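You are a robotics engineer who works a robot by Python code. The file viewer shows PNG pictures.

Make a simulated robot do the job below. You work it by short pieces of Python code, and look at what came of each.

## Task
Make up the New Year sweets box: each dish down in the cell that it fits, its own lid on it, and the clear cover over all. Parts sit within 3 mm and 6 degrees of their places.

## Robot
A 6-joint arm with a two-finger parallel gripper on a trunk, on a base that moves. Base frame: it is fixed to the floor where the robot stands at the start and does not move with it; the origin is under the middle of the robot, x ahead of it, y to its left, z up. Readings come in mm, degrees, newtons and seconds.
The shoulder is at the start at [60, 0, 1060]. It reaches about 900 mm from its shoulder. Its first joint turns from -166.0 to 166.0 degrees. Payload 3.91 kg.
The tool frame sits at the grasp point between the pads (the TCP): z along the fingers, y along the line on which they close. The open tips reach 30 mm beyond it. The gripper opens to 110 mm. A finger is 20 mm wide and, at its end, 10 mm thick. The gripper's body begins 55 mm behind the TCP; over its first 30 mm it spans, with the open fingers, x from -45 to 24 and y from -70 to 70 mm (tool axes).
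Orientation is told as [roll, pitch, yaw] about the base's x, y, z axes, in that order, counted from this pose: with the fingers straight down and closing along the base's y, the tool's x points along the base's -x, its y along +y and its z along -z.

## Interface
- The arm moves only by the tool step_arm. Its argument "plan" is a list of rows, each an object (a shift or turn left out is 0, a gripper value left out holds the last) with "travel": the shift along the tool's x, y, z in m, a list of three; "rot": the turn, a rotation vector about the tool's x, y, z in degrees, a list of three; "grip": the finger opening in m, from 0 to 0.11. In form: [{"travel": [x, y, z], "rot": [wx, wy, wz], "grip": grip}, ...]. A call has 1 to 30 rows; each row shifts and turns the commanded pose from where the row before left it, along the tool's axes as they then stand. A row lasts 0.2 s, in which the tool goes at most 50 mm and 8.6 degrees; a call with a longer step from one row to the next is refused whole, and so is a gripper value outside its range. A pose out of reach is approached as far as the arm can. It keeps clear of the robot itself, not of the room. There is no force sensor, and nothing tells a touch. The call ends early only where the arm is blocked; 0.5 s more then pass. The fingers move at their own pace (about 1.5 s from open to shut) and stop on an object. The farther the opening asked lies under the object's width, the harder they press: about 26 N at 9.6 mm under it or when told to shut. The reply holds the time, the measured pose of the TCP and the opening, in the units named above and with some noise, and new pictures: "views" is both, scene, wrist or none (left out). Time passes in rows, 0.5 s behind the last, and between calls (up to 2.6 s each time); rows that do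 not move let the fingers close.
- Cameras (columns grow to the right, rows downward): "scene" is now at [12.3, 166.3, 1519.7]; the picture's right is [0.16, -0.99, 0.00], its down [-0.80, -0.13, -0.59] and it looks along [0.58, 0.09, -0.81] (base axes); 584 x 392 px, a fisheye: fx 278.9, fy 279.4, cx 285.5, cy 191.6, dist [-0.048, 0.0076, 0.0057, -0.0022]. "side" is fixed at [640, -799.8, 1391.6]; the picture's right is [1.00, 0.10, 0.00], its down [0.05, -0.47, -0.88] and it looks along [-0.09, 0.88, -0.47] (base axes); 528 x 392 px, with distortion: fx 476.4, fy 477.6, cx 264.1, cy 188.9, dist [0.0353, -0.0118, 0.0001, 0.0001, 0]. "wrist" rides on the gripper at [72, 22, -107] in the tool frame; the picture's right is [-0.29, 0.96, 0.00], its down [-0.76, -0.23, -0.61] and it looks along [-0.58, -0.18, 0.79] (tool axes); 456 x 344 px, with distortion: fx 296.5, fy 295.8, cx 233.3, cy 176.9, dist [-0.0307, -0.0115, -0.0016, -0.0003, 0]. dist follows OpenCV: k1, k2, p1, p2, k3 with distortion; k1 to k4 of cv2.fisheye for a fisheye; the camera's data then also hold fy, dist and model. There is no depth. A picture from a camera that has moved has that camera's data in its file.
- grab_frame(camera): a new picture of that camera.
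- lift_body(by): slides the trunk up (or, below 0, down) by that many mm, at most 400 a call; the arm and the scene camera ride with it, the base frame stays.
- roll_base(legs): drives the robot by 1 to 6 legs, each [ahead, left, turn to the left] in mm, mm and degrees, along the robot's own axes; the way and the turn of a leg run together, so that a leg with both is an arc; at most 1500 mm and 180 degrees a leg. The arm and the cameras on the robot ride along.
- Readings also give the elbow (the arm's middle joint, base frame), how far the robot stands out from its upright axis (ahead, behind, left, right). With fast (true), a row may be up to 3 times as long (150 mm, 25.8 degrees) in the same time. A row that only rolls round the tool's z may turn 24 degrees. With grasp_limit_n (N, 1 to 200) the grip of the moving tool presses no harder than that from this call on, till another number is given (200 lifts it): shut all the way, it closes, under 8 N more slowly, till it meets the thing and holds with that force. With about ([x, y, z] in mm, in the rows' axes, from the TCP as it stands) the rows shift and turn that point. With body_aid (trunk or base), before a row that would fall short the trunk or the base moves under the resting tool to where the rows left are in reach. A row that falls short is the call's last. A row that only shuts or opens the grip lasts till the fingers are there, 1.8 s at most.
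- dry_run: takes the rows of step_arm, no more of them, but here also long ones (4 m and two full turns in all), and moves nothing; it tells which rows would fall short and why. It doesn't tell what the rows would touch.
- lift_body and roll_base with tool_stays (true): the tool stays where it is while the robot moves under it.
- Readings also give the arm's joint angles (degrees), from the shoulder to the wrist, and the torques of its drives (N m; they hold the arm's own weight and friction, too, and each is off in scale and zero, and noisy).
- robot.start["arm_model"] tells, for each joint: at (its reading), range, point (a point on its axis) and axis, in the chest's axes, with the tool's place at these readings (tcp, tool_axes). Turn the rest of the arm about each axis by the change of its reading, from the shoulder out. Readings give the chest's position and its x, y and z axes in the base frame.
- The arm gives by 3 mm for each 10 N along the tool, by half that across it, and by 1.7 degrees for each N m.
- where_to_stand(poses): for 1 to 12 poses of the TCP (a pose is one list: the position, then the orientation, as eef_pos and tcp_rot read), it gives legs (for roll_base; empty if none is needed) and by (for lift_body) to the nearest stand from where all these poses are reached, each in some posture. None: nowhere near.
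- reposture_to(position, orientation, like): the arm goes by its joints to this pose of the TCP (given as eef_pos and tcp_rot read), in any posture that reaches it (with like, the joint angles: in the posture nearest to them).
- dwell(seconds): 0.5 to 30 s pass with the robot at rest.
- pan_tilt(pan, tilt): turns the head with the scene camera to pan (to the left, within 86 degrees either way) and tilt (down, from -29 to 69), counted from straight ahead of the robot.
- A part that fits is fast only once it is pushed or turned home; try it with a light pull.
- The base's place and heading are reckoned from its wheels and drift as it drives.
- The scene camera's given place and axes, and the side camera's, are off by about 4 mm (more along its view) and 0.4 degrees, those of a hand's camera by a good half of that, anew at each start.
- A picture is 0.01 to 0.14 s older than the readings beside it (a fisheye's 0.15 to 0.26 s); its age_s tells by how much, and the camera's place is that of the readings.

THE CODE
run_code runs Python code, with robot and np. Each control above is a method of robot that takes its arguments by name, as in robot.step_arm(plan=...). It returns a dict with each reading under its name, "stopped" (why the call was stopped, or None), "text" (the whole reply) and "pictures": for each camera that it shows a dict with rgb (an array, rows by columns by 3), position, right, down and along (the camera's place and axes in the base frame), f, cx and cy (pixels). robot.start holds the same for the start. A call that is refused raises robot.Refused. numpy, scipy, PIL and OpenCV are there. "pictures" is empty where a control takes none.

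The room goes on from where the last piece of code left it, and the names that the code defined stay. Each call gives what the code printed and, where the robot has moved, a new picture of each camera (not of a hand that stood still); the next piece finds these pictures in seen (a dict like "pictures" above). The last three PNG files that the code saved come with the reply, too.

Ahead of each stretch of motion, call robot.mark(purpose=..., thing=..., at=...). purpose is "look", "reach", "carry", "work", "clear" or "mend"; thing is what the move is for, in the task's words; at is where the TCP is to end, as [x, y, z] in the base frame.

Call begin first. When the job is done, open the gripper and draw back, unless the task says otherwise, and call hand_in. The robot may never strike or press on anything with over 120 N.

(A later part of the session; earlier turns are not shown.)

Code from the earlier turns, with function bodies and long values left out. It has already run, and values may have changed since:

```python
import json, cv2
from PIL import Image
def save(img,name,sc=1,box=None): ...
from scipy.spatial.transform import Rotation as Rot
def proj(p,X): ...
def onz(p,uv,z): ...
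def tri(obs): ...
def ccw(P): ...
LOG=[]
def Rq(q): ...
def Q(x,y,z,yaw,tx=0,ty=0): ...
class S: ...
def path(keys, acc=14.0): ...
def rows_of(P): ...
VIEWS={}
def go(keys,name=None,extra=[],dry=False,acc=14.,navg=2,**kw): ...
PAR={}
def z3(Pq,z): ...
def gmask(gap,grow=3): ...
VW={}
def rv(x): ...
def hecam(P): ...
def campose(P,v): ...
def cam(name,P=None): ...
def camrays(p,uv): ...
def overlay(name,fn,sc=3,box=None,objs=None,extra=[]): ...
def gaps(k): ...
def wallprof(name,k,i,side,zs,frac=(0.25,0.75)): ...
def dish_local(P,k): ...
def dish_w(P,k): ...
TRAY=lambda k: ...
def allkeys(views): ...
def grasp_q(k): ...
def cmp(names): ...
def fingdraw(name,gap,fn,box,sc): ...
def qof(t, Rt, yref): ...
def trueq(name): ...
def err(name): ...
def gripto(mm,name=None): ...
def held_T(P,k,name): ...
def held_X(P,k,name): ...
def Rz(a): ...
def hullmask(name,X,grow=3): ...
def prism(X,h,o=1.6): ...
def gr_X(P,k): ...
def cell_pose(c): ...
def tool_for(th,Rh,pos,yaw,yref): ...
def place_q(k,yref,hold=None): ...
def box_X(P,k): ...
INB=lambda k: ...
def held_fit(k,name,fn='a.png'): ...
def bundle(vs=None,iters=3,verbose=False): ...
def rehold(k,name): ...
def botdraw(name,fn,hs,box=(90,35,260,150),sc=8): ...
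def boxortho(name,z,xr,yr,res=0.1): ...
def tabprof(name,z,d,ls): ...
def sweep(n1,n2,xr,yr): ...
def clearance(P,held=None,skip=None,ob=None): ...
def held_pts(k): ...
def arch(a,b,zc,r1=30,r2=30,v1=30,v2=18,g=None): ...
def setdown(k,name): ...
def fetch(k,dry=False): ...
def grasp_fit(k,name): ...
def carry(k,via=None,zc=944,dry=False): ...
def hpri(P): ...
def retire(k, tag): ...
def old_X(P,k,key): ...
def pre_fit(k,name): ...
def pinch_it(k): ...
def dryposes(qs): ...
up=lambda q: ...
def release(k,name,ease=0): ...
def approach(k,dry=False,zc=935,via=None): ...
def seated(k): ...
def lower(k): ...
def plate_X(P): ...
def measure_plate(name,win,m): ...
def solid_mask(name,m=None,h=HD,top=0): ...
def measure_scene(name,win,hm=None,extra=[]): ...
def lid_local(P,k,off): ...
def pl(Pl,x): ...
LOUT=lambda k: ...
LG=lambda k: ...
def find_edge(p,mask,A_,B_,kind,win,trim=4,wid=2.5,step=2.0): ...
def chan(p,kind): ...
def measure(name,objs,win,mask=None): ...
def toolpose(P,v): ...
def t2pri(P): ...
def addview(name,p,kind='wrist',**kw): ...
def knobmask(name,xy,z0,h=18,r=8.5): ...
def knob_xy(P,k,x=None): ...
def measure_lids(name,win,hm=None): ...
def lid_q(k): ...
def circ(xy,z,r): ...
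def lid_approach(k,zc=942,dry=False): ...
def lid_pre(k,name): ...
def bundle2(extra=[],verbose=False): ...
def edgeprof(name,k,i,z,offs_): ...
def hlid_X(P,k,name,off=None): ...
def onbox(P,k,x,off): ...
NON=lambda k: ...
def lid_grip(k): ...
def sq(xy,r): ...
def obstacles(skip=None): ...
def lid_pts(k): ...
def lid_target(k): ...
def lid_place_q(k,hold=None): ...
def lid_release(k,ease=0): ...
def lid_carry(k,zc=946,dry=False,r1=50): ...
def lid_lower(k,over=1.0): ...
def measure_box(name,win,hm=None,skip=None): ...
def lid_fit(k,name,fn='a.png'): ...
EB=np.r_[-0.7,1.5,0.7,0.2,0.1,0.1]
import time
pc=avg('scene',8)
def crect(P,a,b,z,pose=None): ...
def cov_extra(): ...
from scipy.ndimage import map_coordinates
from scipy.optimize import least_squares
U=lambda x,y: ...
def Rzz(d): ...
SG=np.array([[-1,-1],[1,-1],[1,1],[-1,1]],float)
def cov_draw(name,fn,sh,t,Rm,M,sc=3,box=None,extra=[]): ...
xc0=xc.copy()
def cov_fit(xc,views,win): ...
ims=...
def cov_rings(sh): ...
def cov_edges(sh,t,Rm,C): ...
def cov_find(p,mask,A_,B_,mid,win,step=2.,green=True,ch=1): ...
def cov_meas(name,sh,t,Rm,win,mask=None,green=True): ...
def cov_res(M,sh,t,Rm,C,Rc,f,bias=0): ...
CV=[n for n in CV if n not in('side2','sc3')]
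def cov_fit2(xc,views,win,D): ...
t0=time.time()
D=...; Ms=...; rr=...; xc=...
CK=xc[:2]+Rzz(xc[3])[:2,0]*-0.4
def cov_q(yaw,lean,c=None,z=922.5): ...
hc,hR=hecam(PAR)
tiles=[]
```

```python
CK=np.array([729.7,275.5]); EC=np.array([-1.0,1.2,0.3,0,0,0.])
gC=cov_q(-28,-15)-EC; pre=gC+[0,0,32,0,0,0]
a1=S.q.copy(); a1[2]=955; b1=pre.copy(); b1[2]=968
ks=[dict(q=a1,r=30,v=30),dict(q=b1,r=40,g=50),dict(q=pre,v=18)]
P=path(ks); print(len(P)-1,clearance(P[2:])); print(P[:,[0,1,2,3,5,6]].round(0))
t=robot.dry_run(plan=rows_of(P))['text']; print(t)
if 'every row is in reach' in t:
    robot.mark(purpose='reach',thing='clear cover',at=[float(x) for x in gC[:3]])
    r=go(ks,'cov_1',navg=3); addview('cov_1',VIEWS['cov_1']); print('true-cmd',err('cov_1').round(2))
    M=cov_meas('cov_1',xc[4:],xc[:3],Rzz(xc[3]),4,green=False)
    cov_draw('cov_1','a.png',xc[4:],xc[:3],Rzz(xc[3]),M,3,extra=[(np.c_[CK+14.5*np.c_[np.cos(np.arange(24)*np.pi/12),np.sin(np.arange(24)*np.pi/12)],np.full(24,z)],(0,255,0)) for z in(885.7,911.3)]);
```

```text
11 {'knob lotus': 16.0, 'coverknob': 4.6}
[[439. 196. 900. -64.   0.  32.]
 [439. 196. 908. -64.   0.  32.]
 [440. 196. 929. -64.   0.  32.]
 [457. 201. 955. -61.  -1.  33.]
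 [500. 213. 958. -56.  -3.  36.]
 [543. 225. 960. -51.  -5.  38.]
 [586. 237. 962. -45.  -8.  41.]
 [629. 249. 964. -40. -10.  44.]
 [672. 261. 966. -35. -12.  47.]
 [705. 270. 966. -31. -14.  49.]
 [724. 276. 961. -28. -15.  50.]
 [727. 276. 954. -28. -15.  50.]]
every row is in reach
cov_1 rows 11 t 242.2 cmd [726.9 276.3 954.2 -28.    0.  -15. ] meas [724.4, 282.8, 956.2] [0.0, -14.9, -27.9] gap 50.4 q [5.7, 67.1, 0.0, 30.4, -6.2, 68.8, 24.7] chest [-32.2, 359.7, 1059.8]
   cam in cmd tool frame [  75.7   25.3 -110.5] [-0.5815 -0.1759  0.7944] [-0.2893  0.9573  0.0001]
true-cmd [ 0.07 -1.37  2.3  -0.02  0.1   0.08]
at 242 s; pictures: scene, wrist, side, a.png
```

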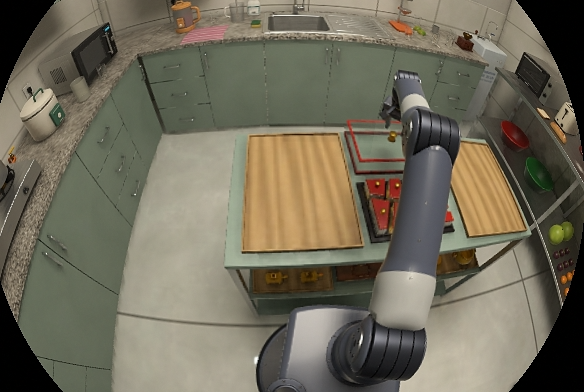

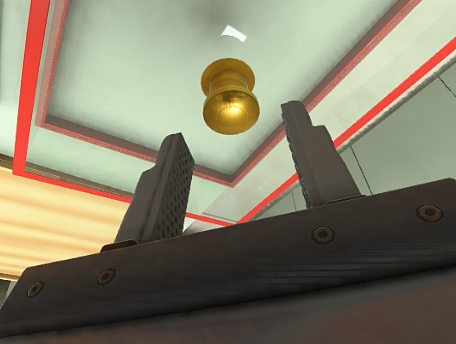

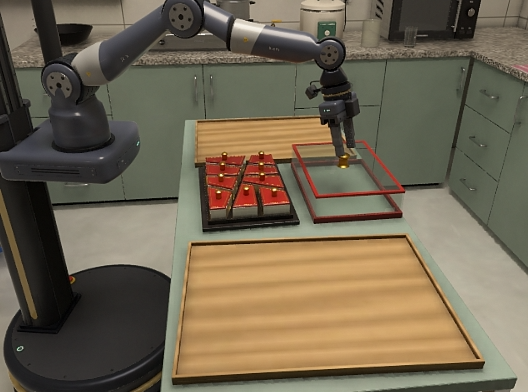

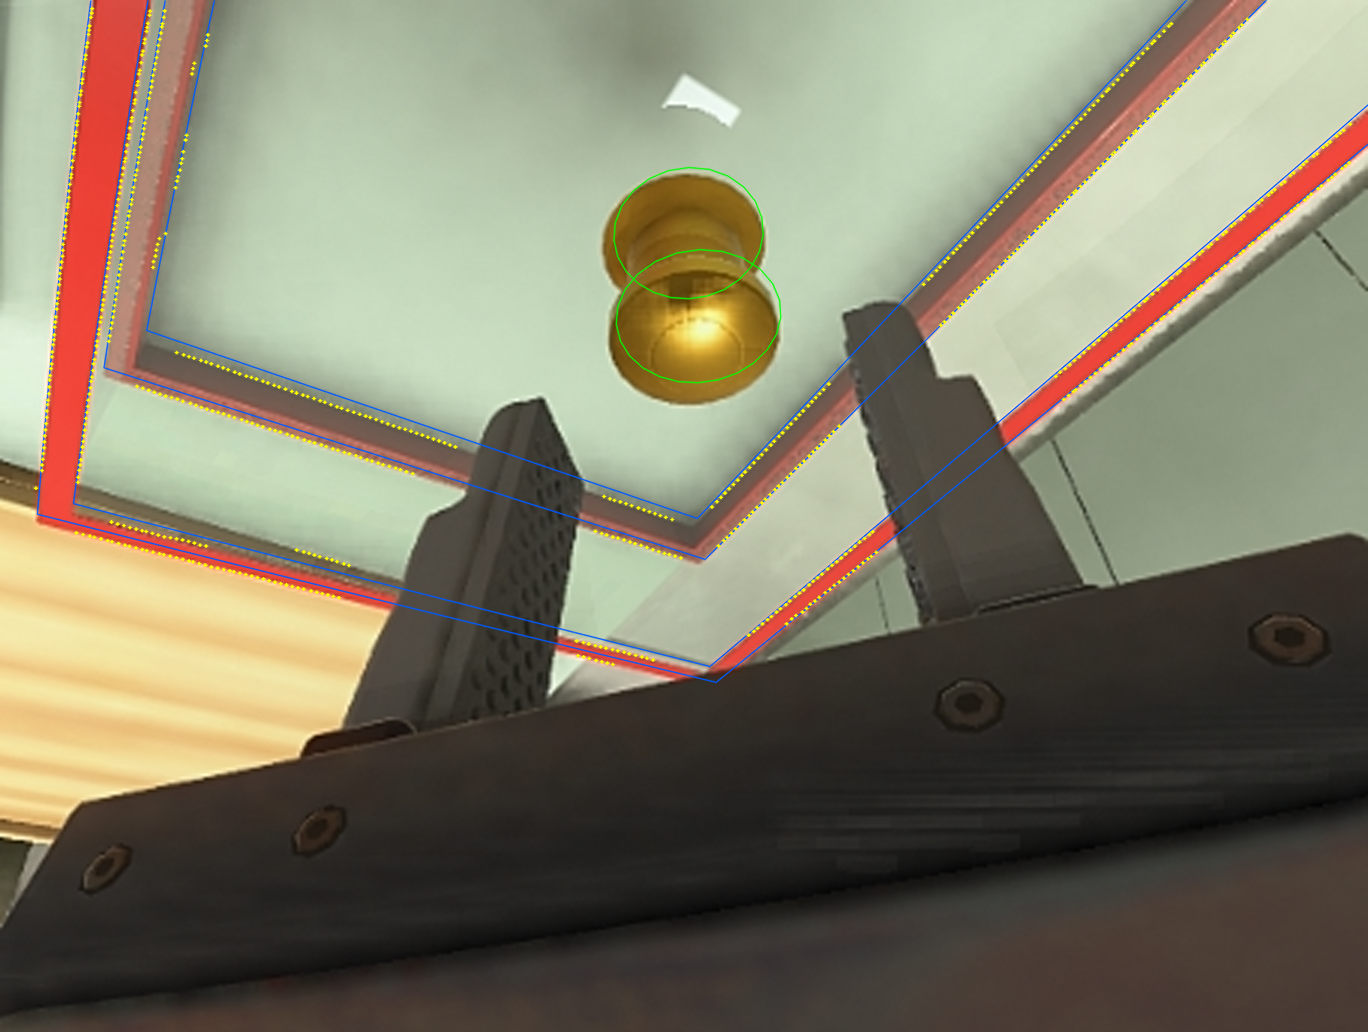

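```python
def cov_meas(name,sh,t,Rm,win,mask=None,green=True,drop=()):
    p=cam(name); m=VW[name]['mask'] if mask is None else VW[name]['mask']|mask; M={}
    for k,(A_,B_,mid) in cov_edges(sh,t,Rm,p['position']).items():
        if k in drop or (k[2]==2 and VW[name]['kind']!='wrist'): continue
        uv=cov_find(p,m,A_,B_,mid,win,green=green,ch=0 if k[2]==2 else 1)
        if len(uv)>3: M[k]=(uv,camrays(p,uv))
    return M
def cov_view(name,wins=(5,3,2),sig=(1.5,1.5,1.5,.15,.15,.15),green=True):
    v=VW[name]
    for win in wins:
        M=cov_meas(name,xc[4:],xc[:3],Rzz(xc[3]),win,green=green)
        def f(d):
            PAR['v'+name]=d; return np.r_[cov_res(M,xc[4:],xc[:3],Rzz(xc[3]),*campose(PAR,v),v['p']['f'],0.2)*0.5,d/sig*0.3]
        r=least_squares(f,PAR['v'+name].copy(),loss='soft_l1',f_scale=0.15); e=f(r.x)[:-6]*2
    print(name,len(e),'med',np.median(np.abs(e)).round(2),'delta',r.x.round(2),'true-cmd',err(name).round(2)); return M
M=cov_view('cov_1')
CV2=CV+['cov_1']; D=np.r_[D,np.zeros(6)]
for win in(2.5,2): xc,Ms,D,rr=cov_fit2(xc,CV2,win,D)
print(S.csd.round(2),rr['cov_1'],D[-6:].round(2)); M=cov_view('cov_1',(2,))
# knob outline
p=cam('cov_1'); im=p['rgbf'] if 'rgbf' in p else p['rgb'].astype(float); Bc=im[...,2]
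def ring(c,r,z,n=60): a=np.arange(n)*2*np.pi/n; return np.c_[c[0]+r*np.cos(a),c[1]+r*np.sin(a),np.full(n,z)]
def outline(c0,angs,r0,r1):
    out=[]
    for a in np.radians(angs):
        ts=np.arange(r0,r1,0.1); P_=c0+ts[:,None]*[np.cos(a),np.sin(a)]; pr=map_coordinates(Bc,P_[:,::-1].T,order=1); j=np.argmax(pr>(pr[:10].mean()+pr[-10:].mean())/2); out.append(P_[j])
    return np.array(out)
fl=outline(np.array([227.5,80]),np.arange(170,372,6),15,32); cp_=outline(np.array([231,111.5]),np.arange(-10,192,6),16,34)
for nm,uv,zs in(('flange',fl,(884.7,885.7,886.7)),('cap',cp_,(909,911,913,915))):
    for z in zs:
        X=onz(p,uv,z)[:,:2]; r=least_squares(lambda y:np.linalg.norm(X-y[:2],axis=1)-y[2],[*CK,14.],loss='soft_l1',f_scale=0.2); print(nm,z,r.x.round(2),np.abs(r.fun).mean().round(2))
cov_draw('cov_1','a.png',xc[4:],xc[:3],Rzz(xc[3]),M,3,extra=[(ring(xc[:2],15,z,24),(0,255,0)) for z in(885.7,912)]);
```

```text
cov_1 574 med 0.56 delta [-1.26  3.87 -0.27 -0.01  0.06  0.09] true-cmd [-1.19  2.5   2.03  0.08  0.14  0.14]
[730.18 275.22 816.96  13.13 103.68 147.81   6.81  13.52 102.26 146.55   7.45  63.66  68.84   0.13  -0.03  -0.06]
[730.12 275.26 817.07  13.14 103.69 147.8    6.78  13.47 102.2  146.48   7.44  63.53  68.67   0.16  -0.03  -0.04]
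[0.21 0.14 0.22 0.04 0.13 0.12 0.06 0.09 0.16 0.16 0.1  0.12 0.11 0.06 0.05 0.04] 0.2 [-0.13  0.1   0.14  0.09  0.1  -0.02]
cov_1 587 med 0.43 delta [-1.11  3.86 -0.19 -0.03  0.17  0.08] true-cmd [-1.04  2.49  2.11  0.08  0.21  0.22]
flange 884.7 [730.08 276.39  16.03] 0.04
flange 885.7 [729.56 276.82  15.92] 0.04
flange 886.7 [729.04 277.26  15.81] 0.04
cap 909 [732.49 274.36  15.59] 0.08
cap 911 [731.21 275.42  15.35] 0.08
cap 913 [729.94 276.49  15.1 ] 0.08
cap 915 [728.66 277.55  14.86] 0.08
at 242 s; pictures: a.png
```

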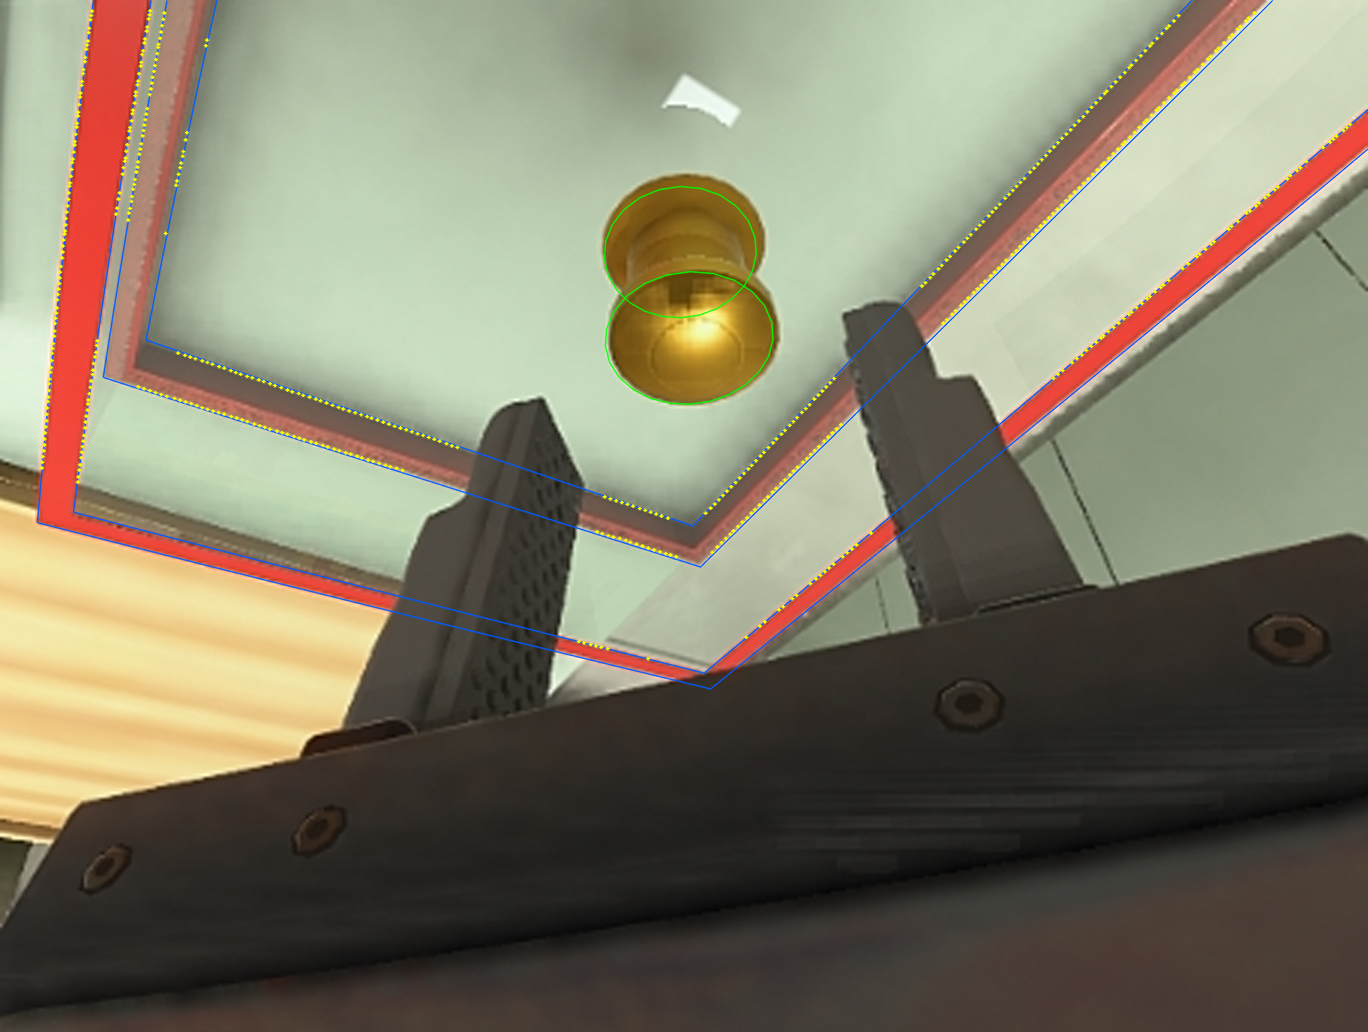

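```python
def per_edge(name,M,sh=None,t=None,Rm=None):
    sh=xc[4:] if sh is None else sh; t=xc[:3] if t is None else t; Rm=Rzz(xc[3]) if Rm is None else Rm; o={}
    for k in M:
        e=cov_res({k:M[k]},sh,t,Rm,*campose(PAR,VW[name]),VW[name]['p']['f']); n=len(e); o[k]=(n,round(float(np.median(e[:n//2])),2),round(float(np.median(e[n//2:])),2))
    return o
print(per_edge('cov_1',M))
for n in('orange_L1','orange_L3','brown_L3','tan_L3','orange_e'): print(n,per_edge(n,Ms[n]))
print([ (np.round(q['position'],1).tolist(),q.get('age_s')) for q in VIEWS['cov_1']['all']])
save(VIEWS['cov_1']['rgb'],'a.png',8,(0,0,110,150)); save(VIEWS['cov_1']['rgb'],'b.png',8,(290,0,456,130))
```

```text
{(0, 0, 0): (62, -0.48, -0.74), (0, 0, 1): (62, -0.42, -0.29), (0, 1, 0): (105, -0.94, -1.09), (0, 1, 1): (95, -0.26, -0.24), (0, 3, 0): (35, 0.03, 0.04), (0, 3, 1): (12, -0.22, -0.23), (1, 0, 1): (7, 0.06, 0.11), (1, 1, 1): (73, 0.08, 0.08), (1, 3, 0): (78, 0.18, 0.14), (1, 3, 1): (58, 0.13, 0.03)}
orange_L1 {(0, 1, 0): (43, -1.52, -1.62), (0, 1, 1): (56, 0.35, 0.38), (0, 2, 0): (94, 0.09, 0.12), (0, 2, 1): (82, 0.22, 0.3), (0, 2, 2): (97, 0.05, 0.22), (1, 2, 0): (74, -0.15, -0.15), (1, 2, 1): (47, 0.43, 0.48)}
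orange_L3 {(0, 0, 0): (26, -0.06, -0.02), (0, 0, 1): (14, -1.41, -1.32), (0, 3, 0): (26, 0.05, 0.05), (0, 3, 1): (34, 0.38, 0.31), (0, 3, 2): (43, 0.37, 0.25), (1, 0, 1): (12, 0.01, -0.17), (1, 3, 0): (56, -0.01, -0.15), (1, 3, 1): (49, 0.43, 0.33)}
brown_L3 {(0, 2, 0): (34, 0.19, 0.17), (0, 2, 1): (29, 0.25, 0.28), (0, 2, 2): (30, 0.33, 0.38), (0, 3, 0): (49, 0.05, 0.07), (0, 3, 1): (50, 0.37, 0.29), (0, 3, 2): (52, 0.19, 0.05), (1, 2, 1): (5, 0.44, 0.41), (1, 3, 0): (31, -0.16, -0.15), (1, 3, 1): (14, 0.51, 0.47)}
tan_L3 {(0, 3, 0): (62, -0.07, -0.03), (0, 3, 1): (92, 0.52, 0.33), (0, 3, 2): (89, 0.48, 0.14), (1, 3, 0): (88, -0.16, -0.13), (1, 3, 1): (34, 0.46, 0.4)}
orange_e {(0, 0, 0): (14, 0.24, 0.32), (0, 0, 1): (8, 0.13, 0.14), (0, 0, 2): (9, 0.37, 0.41), (0, 3, 0): (89, -0.01, 0.18), (0, 3, 1): (81, 0.3, 0.21), (0, 3, 2): (87, 0.1, -0.01), (1, 3, 0): (59, 0.02, 0.11), (1, 3, 1): (38, 0.22, 0.21)}
[([649.0, 346.4, 1041.3], 0.042), ([649.0, 346.4, 1041.3], 0.042), ([649.0, 346.4, 1041.3], 0.042)]
at 242 s; pictures: a.png, b.png
```

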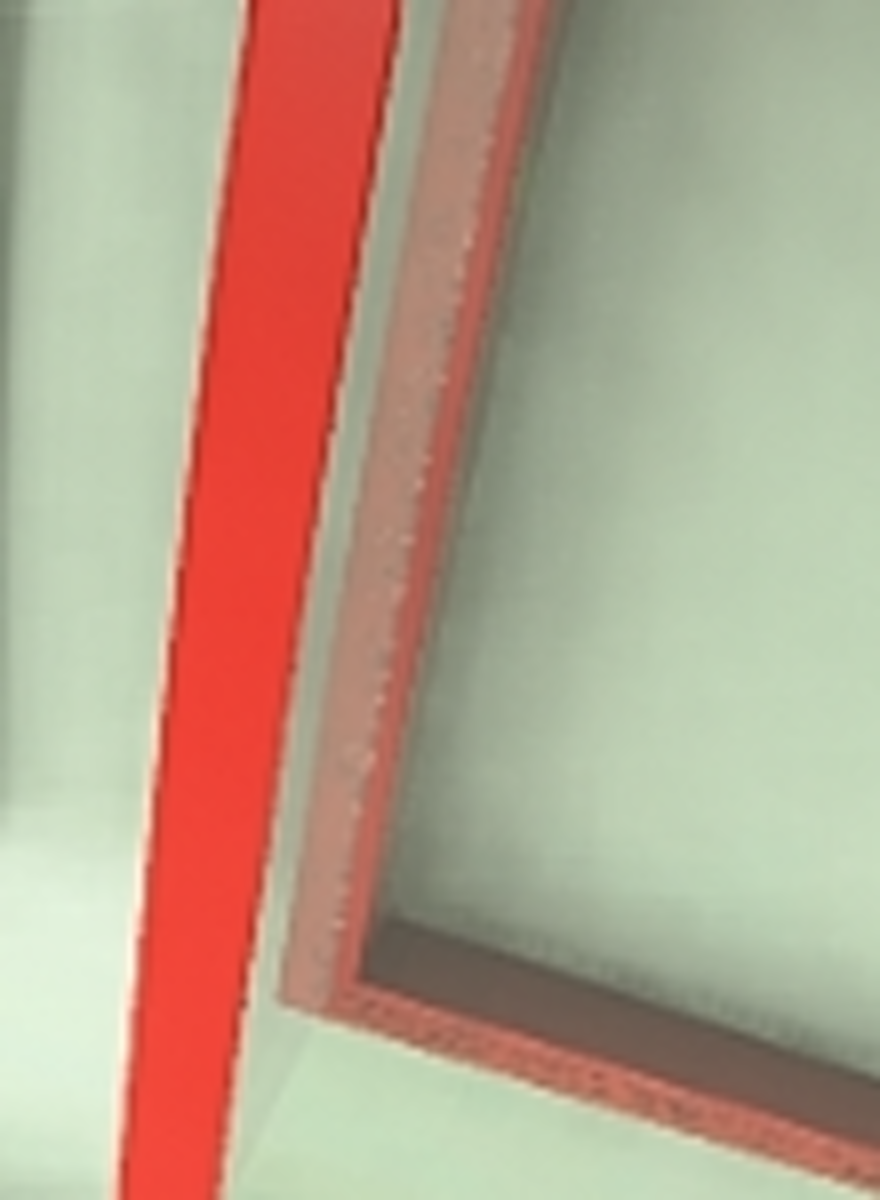

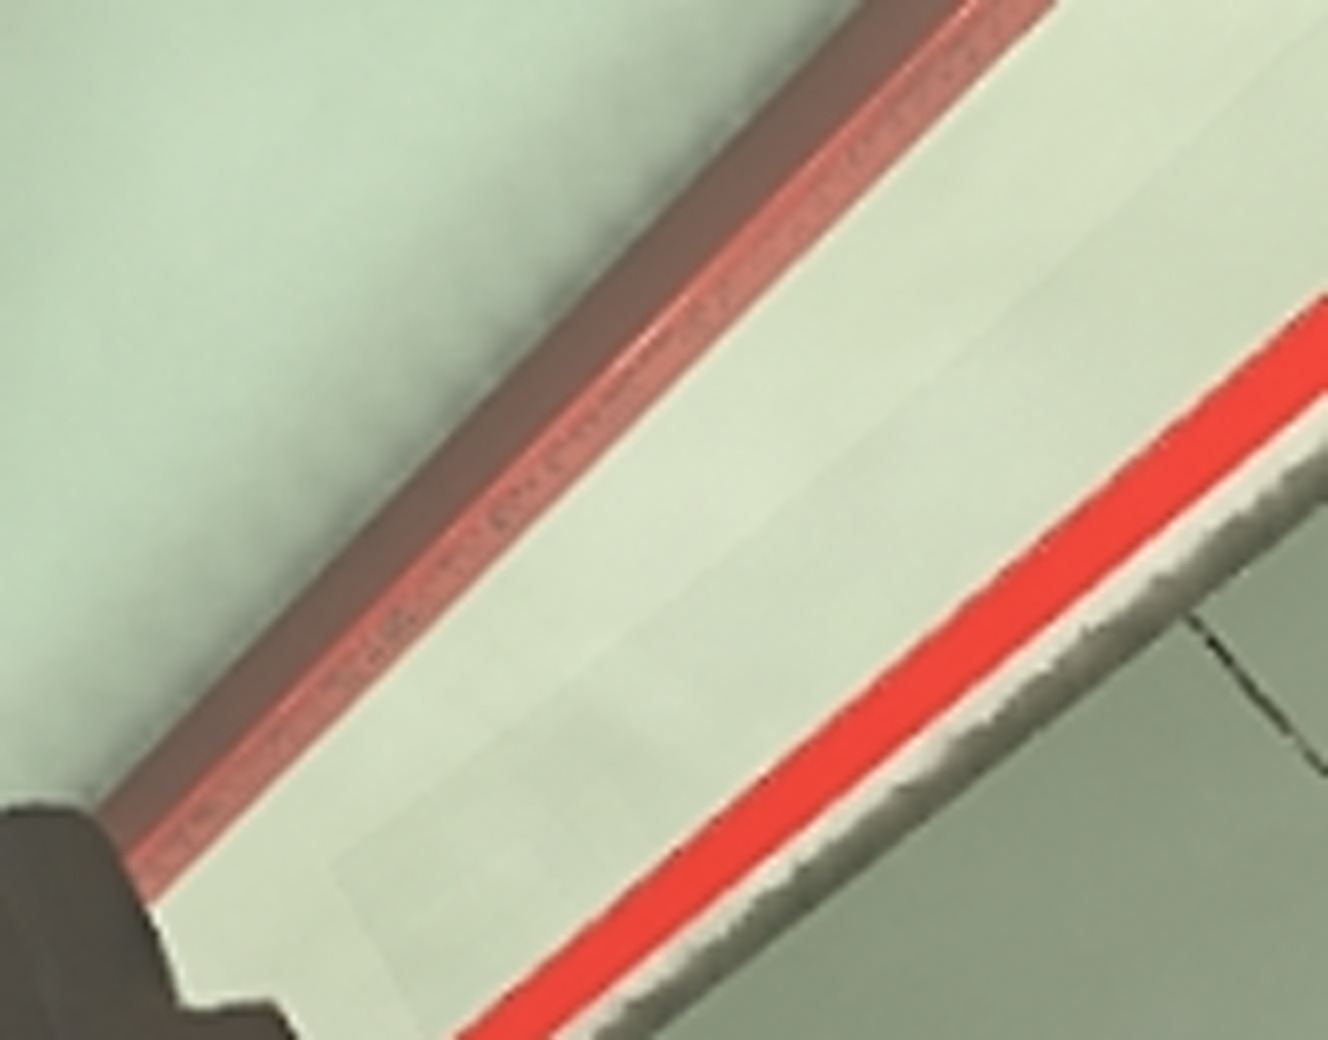

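```python
def cov_rings(sh):
    a,b,wb,hb,a2,b2,wt,z2,z3_,c1,c2,tt=sh
    return [[np.c_[SG*[a-o,b-o],np.full(4,z)] for o,z in((0,0),(0,hb-c1),(c1,hb),(wb-c2,hb),(wb,hb-c2),(wb,0))],[np.c_[SG*[a2-o,b2-o],np.full(4,z)] for o,z in((0,z2),(0,z3_),(wt,z3_),(wt,z3_-tt))]]
xc=np.r_[xc[:13],1.2,1.0,0.8]; xc0=np.r_[xc0[:13],1.,1.,0.8]; xc0[2]=817.5
def cov_fit2(xc,views,win,D):
    Ms={n:cov_meas(n,xc[4:],xc[:3],Rzz(xc[3]),win) for n in views}; cp={n:campose(PAR,VW[n]) for n in views}; nv=len(views); N=len(xc); K=N+3
    def fv(z,i):
        n=views[i]; x=z[:N]; d=z[K+6*i:K+6+6*i]; w=VW[n]['kind']=='wrist'; C,Rc=cp[n]; piv=np.array([500.,220,860]) if not n.startswith('orange_L') or n[-1] in '34' else np.array([690.,490,835]); Rd=rv(d[3:])
        if n.startswith('cov'): piv=C
        e=cov_res(Ms[n],x[4:],x[:3],Rzz(x[3]),Rd@(C-piv)+piv+d[:3],Rd@Rc,VW[n]['p']['f'],z[N+(0 if w else 1 if n.startswith('side') else 2)])*0.5
        return np.r_[e,d/([2,2,2,.2,.2,.2] if n.startswith('cov') else [.3,.3,.3,.12,.12,.12] if w else [.7,.7,.7,.2,.2,.2])*0.3]
    z=np.r_[xc,0,0,0,D]
    for it in range(6):
        rs=[fv(z,i) for i in range(nv)]; J=[];R_=[]
        for i in range(nv):
            Ji=np.zeros((len(rs[i]),len(z))); w=1/np.sqrt(1+(rs[i]/0.15)**2); w[-6:]=1
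            for j in list(range(K))+list(range(K+6*i,K+6+6*i)):
                z2=z.copy(); z2[j]+=1e-3; Ji[:,j]=(fv(z2,i)-rs[i])/1e-3
            J.append(Ji*w[:,None]); R_.append(rs[i]*w)
        sg=np.r_[10,10,1.,3,5,5,3,3,5,5,3,6,6,1,1,.5,.3,.3,.3]; Jp=np.zeros((K,len(z))); Jp[range(K),range(K)]=0.3/sg
        J=np.vstack(J+[Jp]); R_=np.concatenate(R_+[(z[:K]-np.r_[xc0,0,0,0])*0.3/sg]); H=J.T@J; z=z-np.linalg.solve(H,J.T@R_)
    print((z[:K]).round(2)); S.csd=0.3*np.sqrt(np.diag(np.linalg.inv(H)))[:K]
    return z[:N],Ms,z[K:],{n:round(float(np.median(np.abs(rs[i][:-6]))*2),2) for i,n in enumerate(views)}
D[:]=0
for win in(2.5,2): xc,Ms,D,rr=cov_fit2(xc,CV2,win,D)
print(S.csd.round(2),rr,D[-6:].round(2)); M=cov_view('cov_1',(2,2)); print(per_edge('cov_1',M))
for n in('orange_L1','orange_L3','brown_L3'): print(n,per_edge(n,Ms[n]))
p=cam('cov_1')
for nm,uv,zs in(('flange',fl,(884.7,885.7,886.7)),('cap',cp_,(909,911,913))):
    for z in zs:
        X=onz(p,uv,z)[:,:2]; r=least_squares(lambda y:np.linalg.norm(X-y[:2],axis=1)-y[2],[*CK,14.],loss='soft_l1',f_scale=0.2); print(nm,z,r.x.round(2),np.abs(r.fun).mean().round(2))
```

```text
[729.55 274.96 816.48  13.11 102.64 147.63   4.72  13.56 101.29 146.4    7.36  63.91  69.07   0.11  -1.98   0.25   0.21  -0.06   0.02]
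[729.56 274.96 816.49  13.11 102.66 147.64   4.68  13.55 101.31 146.41   7.35  63.91  69.08   0.11  -2.     0.26   0.22  -0.04   0.02]
[0.24 0.15 0.24 0.04 0.16 0.13 0.11 0.12 0.19 0.17 0.11 0.12 0.15 0.1  0.1  0.23 0.06 0.05 0.04] {'tan_d': 0.08, 'tan_e': 0.06, 'tan_f': 0.06, 'green_e': 0.05, 'brown_e': 0.07, 'orange_e': 0.04, 'orange_f': 0.03, 'orange_L1': 0.05, 'orange_L2': 0.05, 'orange_L3': 0.07, 'orange_L4': 0.06, 'green_L3': 0.11, 'green_L4': 0.06, 'brown_L3': 0.04, 'brown_L4': 0.05, 'tan_L3': 0.07, 'tan_L4': 0.08, 'side0': 0.08, 'sc0': 0.22, 'sc1': 0.21, 'cov_1': 0.05} [-0.19 -2.21 -1.49  0.06 -0.2  -0.02]
cov_1 572 med 0.04 delta [-1.06  1.56 -1.5   0.05 -0.05  0.07] true-cmd [-0.98  0.19  0.79  0.04  0.04  0.06]
{(0, 0, 0): (63, 0.2, 0.18), (0, 0, 1): (64, 0.22, 0.17), (0, 1, 0): (104, 0.21, 0.21), (0, 1, 1): (94, 0.21, 0.25), (0, 3, 0): (37, 0.2, 0.2), (1, 0, 1): (6, 0.22, 0.23), (1, 1, 1): (72, 0.18, 0.17), (1, 3, 0): (78, 0.24, 0.18), (1, 3, 1): (54, 0.26, 0.17)}
orange_L1 {(0, 1, 0): (48, -0.06, -0.05), (0, 1, 1): (57, 0.27, 0.32), (0, 2, 0): (94, 0.11, 0.1), (0, 2, 1): (84, 0.3, 0.44), (0, 2, 2): (97, 0.15, 0.33), (1, 2, 0): (74, -0.07, -0.1), (1, 2, 1): (48, 0.46, 0.57)}
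orange_L3 {(0, 0, 0): (26, 0.47, 0.46), (0, 0, 1): (24, 0.06, 0.08), (0, 3, 0): (29, 0.31, 0.28), (0, 3, 1): (34, 0.24, 0.21), (0, 3, 2): (42, 0.09, 0.07), (1, 0, 1): (11, 0.55, 0.42), (1, 3, 0): (55, 0.21, 0.03), (1, 3, 1): (50, 0.37, 0.27)}
brown_L3 {(0, 2, 0): (33, 0.41, 0.43), (0, 2, 1): (29, 0.13, 0.16), (0, 2, 2): (30, 0.09, 0.14), (0, 3, 0): (49, 0.2, 0.21), (0, 3, 1): (50, 0.32, 0.26), (0, 3, 2): (52, 0.04, -0.03), (1, 2, 1): (4, 0.31, 0.35), (1, 3, 0): (31, 0.02, 0.02), (1, 3, 1): (14, 0.43, 0.4)}
flange 884.7 [729.72 274.76  15.89] 0.04
flange 885.7 [729.19 275.19  15.78] 0.04
flange 886.7 [728.67 275.62  15.68] 0.04
cap 909 [731.92 272.82  15.44] 0.08
cap 911 [730.64 273.88  15.19] 0.08
cap 913 [729.35 274.94  14.95] 0.07
at 242 s; pictures: none, as the robot has not moved
```

```python
CK=xc[:2].copy(); SHP=xc[4:].copy()
e=err('cov_1'); gC=cov_q(-28,-15,z=923.)-e*[1,1,0.7,1,1,1]; print((gC-S.q).round(2))
r=go([dict(q=gC,v=12)],'cov_2',extra=[{},{'grip':0.0}],acc=9)
addview('cov_2',VIEWS['cov_2']); M=cov_view('cov_2',(5,3,2)); print(per_edge('cov_2',M)); print([x['joint torques'] for x in LOG[-2:]])
t,Rt=toolpose(PAR,VW['cov_2']); HC=(Rt.T@(xc[:3]-t),Rt.T@Rzz(xc[3])); print('cap in tool',(Rt.T@(np.r_[CK,912.8]-t)).round(2))
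cov_draw('cov_2','a.png',SHP,xc[:3],Rzz(xc[3]),M,3,extra=[(ring(xc[:2],15,912.8,24),(0,255,0))]);
save(robot.grab_frame(camera='side')['pictures']['side']['rgb'],'b.png',7,(280,110,415,235))
```

```text
[ -0.15   0.47 -31.75  -0.04  -0.04  -0.06]
cov_2 rows 6 t 244.1 cmd [726.8 276.8 922.4 -28.   -0.  -15.1] meas [725.0, 285.1, 925.1] [0.0, -14.9, -27.9] gap 29.0 q [5.6, 68.8, 0.0, 32.5, -6.4, 65.0, 25.3] chest [-32.2, 359.6, 1059.8]
   cam in cmd tool frame [  77.6   25.9 -108.4] [-0.5784 -0.1753  0.7967] [-0.2877  0.9577  0.0019]
cov_2 554 med 0.05 delta [-1.    0.89  1.11 -0.03 -0.11  0.04] true-cmd [-2.05  0.92  0.57  0.11  0.13  0.22]
{(0, 0, 0): (61, 0.19, 0.22), (0, 0, 1): (58, 0.22, 0.21), (0, 1, 0): (103, 0.22, 0.27), (0, 1, 1): (93, 0.2, 0.23), (0, 3, 0): (73, 0.28, 0.19), (1, 1, 1): (68, 0.25, 0.23), (1, 3, 0): (9, 0.3, 0.32), (1, 3, 1): (89, 0.23, 0.22)}
[[-0.8, -23.05, -1.29, -5.97, -0.08, -0.29, 0.2], [-0.6, -22.9, -1.18, -6.18, 0.04, -0.2, 0.14]]
cap in tool [-2.77 -0.13 11.3 ]
at 244 s; pictures: scene, wrist, side, a.png, b.png
```

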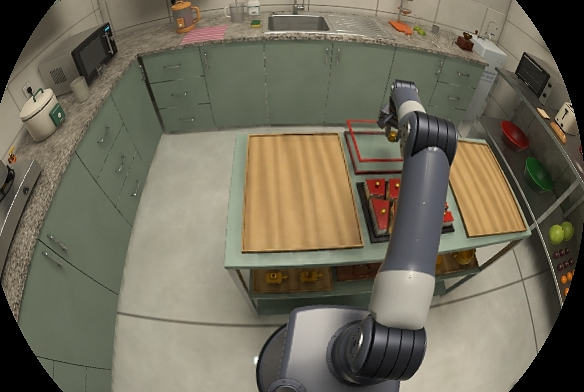

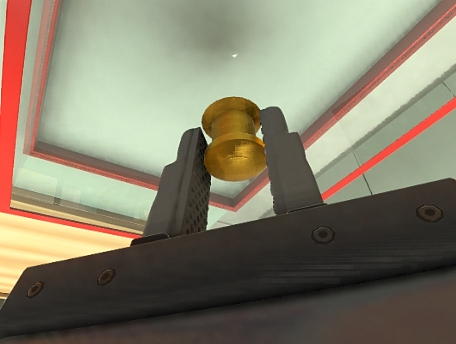

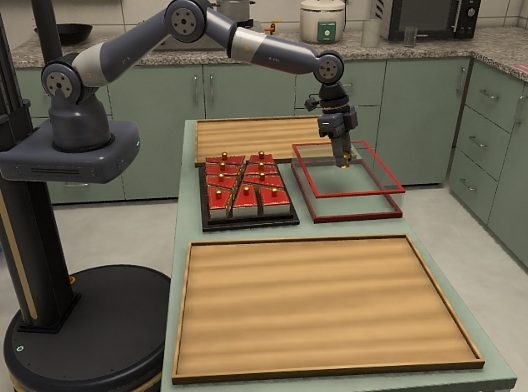

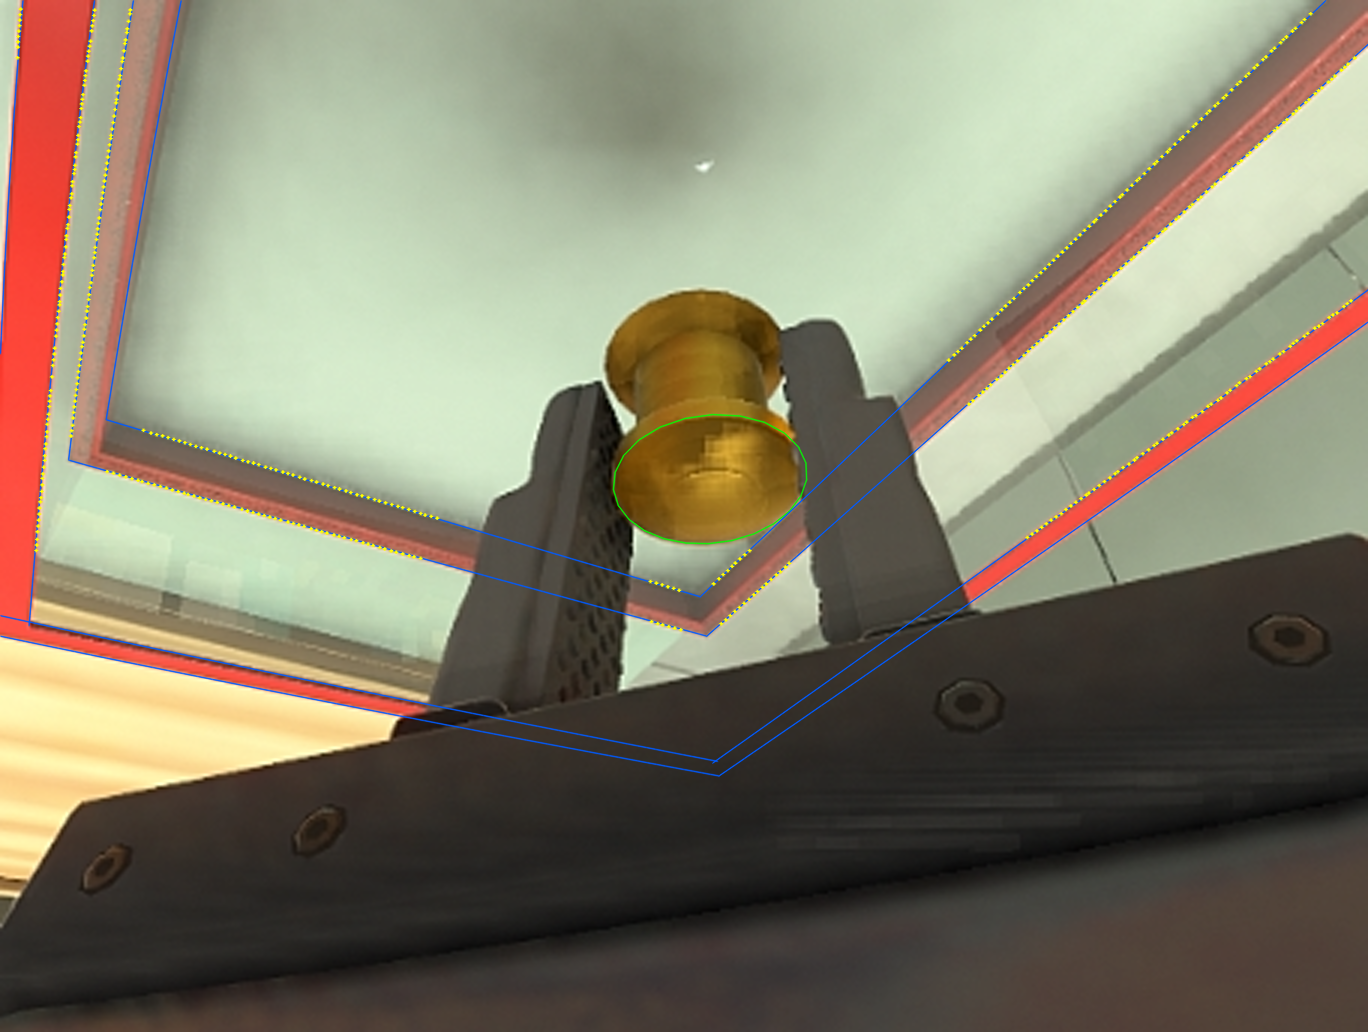

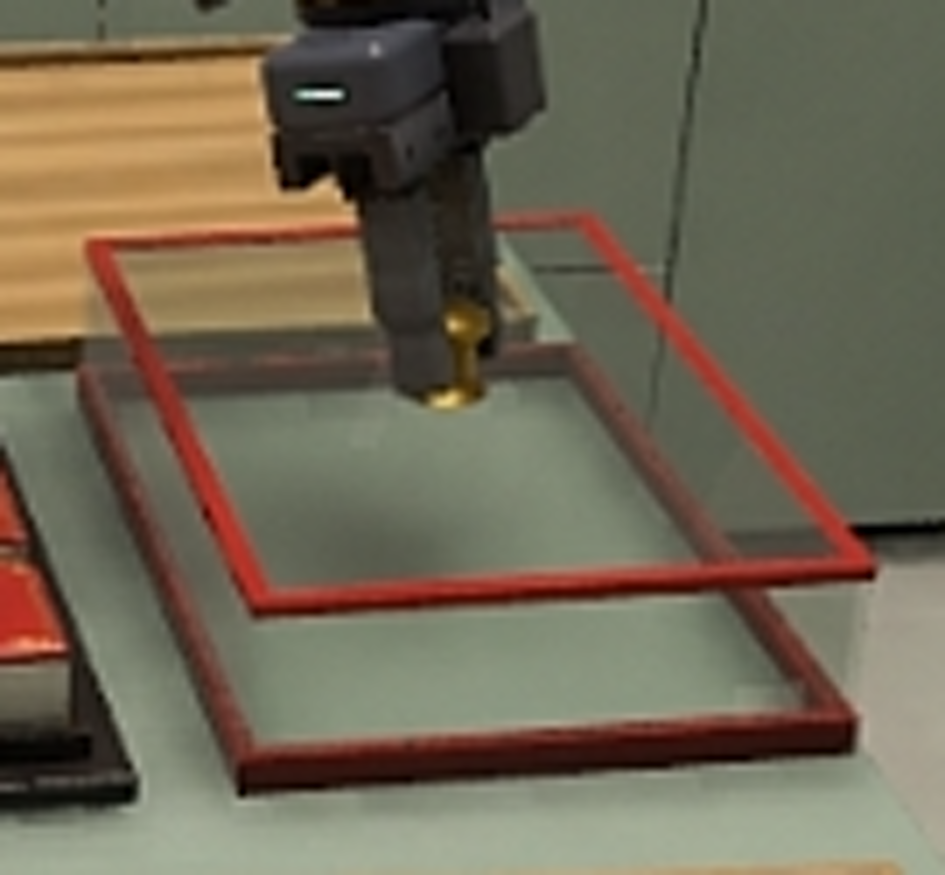

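```python
BX=np.r_[PAR['box'][:2],828.0]; BR=Rzz(np.degrees(PAR['box'][2]))
def cov_place(H,dz=0):
    Rt=BR@H[1].T; return qof(BX+[0,0,dz]-Rt@H[0],Rt,-27)
pq=cov_place(HC); hv=cov_place(HC,52)-EB; print(pq.round(2),hv.round(2),S.q.round(2))
zc=S.q[2]+92
a1=S.q.copy(); a1[2]=zc; a1[:2]+=(hv[:2]-S.q[:2])*0.06; b1=hv.copy(); b1[2]=zc
ks=[dict(q=S.q+[0,0,12,0,0,0],r=5,v=12),dict(q=a1,r=34,v=24),dict(q=b1,r=22,v=34),dict(q=hv,v=12)]
P=path(ks,8); rim=np.concatenate([np.linspace(a,b,60) for a,b in zip(cov_rings(SHP)[0][0],np.roll(cov_rings(SHP)[0][0],-1,0))])@HC[1].T+HC[0]
ob=[o for o in obstacles() if not o[0].startswith('cover')]+[('plate',ccw(np.array([[-108,-153],[108,-153],[108,153],[-108,153]])@BR[:2,:2].T+BX[:2]),836.)]
cl=clearance(P,rim,ob=ob); print(len(P)-1,cl); print(P[:,:4].round(0))
t=robot.dry_run(plan=rows_of(P))['text']; print(t); print(rows_of(P)[0])
if 'every row is in reach' in t and min(cl.values())>12 and rows_of(P)[0].get('grip',0)==0:
    robot.mark(purpose='carry',thing='clear cover',at=[float(x) for x in pq[:3]])
    r=go(ks,'cov_3',acc=8); addview('cov_3',VIEWS['cov_3']); print(r['joint torques'])
    tt,Rt=toolpose(PAR,VW['cov_3']); cov_draw('cov_3','a.png',SHP,tt+Rt@HC[0],Rt@HC[1],{},3)
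    save(robot.grab_frame(camera='side')['pictures']['side']['rgb'],'b.png',7,(180,100,330,240))
```

```text
[484.59 221.53 934.53 -26.76   0.1  -14.84] [485.29 220.03 985.83 -26.96  -0.   -14.94] [726.76 276.78 922.45 -28.04  -0.04 -15.06]
15 {'tan': 19.8, 'green': 19.7, 'lotus': 18.8, 'brown': 17.9, 'pink': 18.7, 'orange': 19.7, 'lgreen': 20.2, 'yellow': 19.0, 'red': 17.5}
[[ 727.  277.  922.  -28.]
 [ 727.  277.  927.  -28.]
 [ 726.  277.  939.  -28.]
 [ 723.  276.  958.  -28.]
 [ 718.  275.  980.  -28.]
 [ 709.  273. 1003.  -28.]
 [ 684.  267. 1014.  -28.]
 [ 652.  259. 1014.  -28.]
 [ 620.  252. 1014.  -28.]
 [ 589.  244. 1014.  -27.]
 [ 557.  237. 1014.  -27.]
 [ 526.  230. 1014.  -27.]
 [ 500.  224. 1014.  -27.]
 [ 487.  220. 1002.  -27.]
 [ 485.  220.  990.  -27.]
 [ 485.  220.  986.  -27.]]
every row is in reach
{'travel': [-0.0011960992144210633, 2.9720246169237238e-06, -0.004443742310214759], 'rot': [0.0, 0.0, 0.0], 'grip': 0.0}
cov_3 rows 15 t 247.5 cmd [485.3 220.  985.8 -27.   -0.  -14.9] meas [483.8, 225.7, 987.6] [-0.1, -15.1, -26.8] gap 29.0 q [16.2, 29.8, 0.0, 92.6, -4.3, 43.0, 14.4] chest [-32.7, 359.5, 1059.8]
   cam in cmd tool frame [  78.1   25.3 -108.3] [-0.5833 -0.1747  0.7932] [-0.2892  0.9573 -0.0019]
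[-0.24, -15.31, -1.21, -6.27, -0.04, -0.37, 0.19]
at 248 s; pictures: scene, wrist, side, a.png, b.png
```

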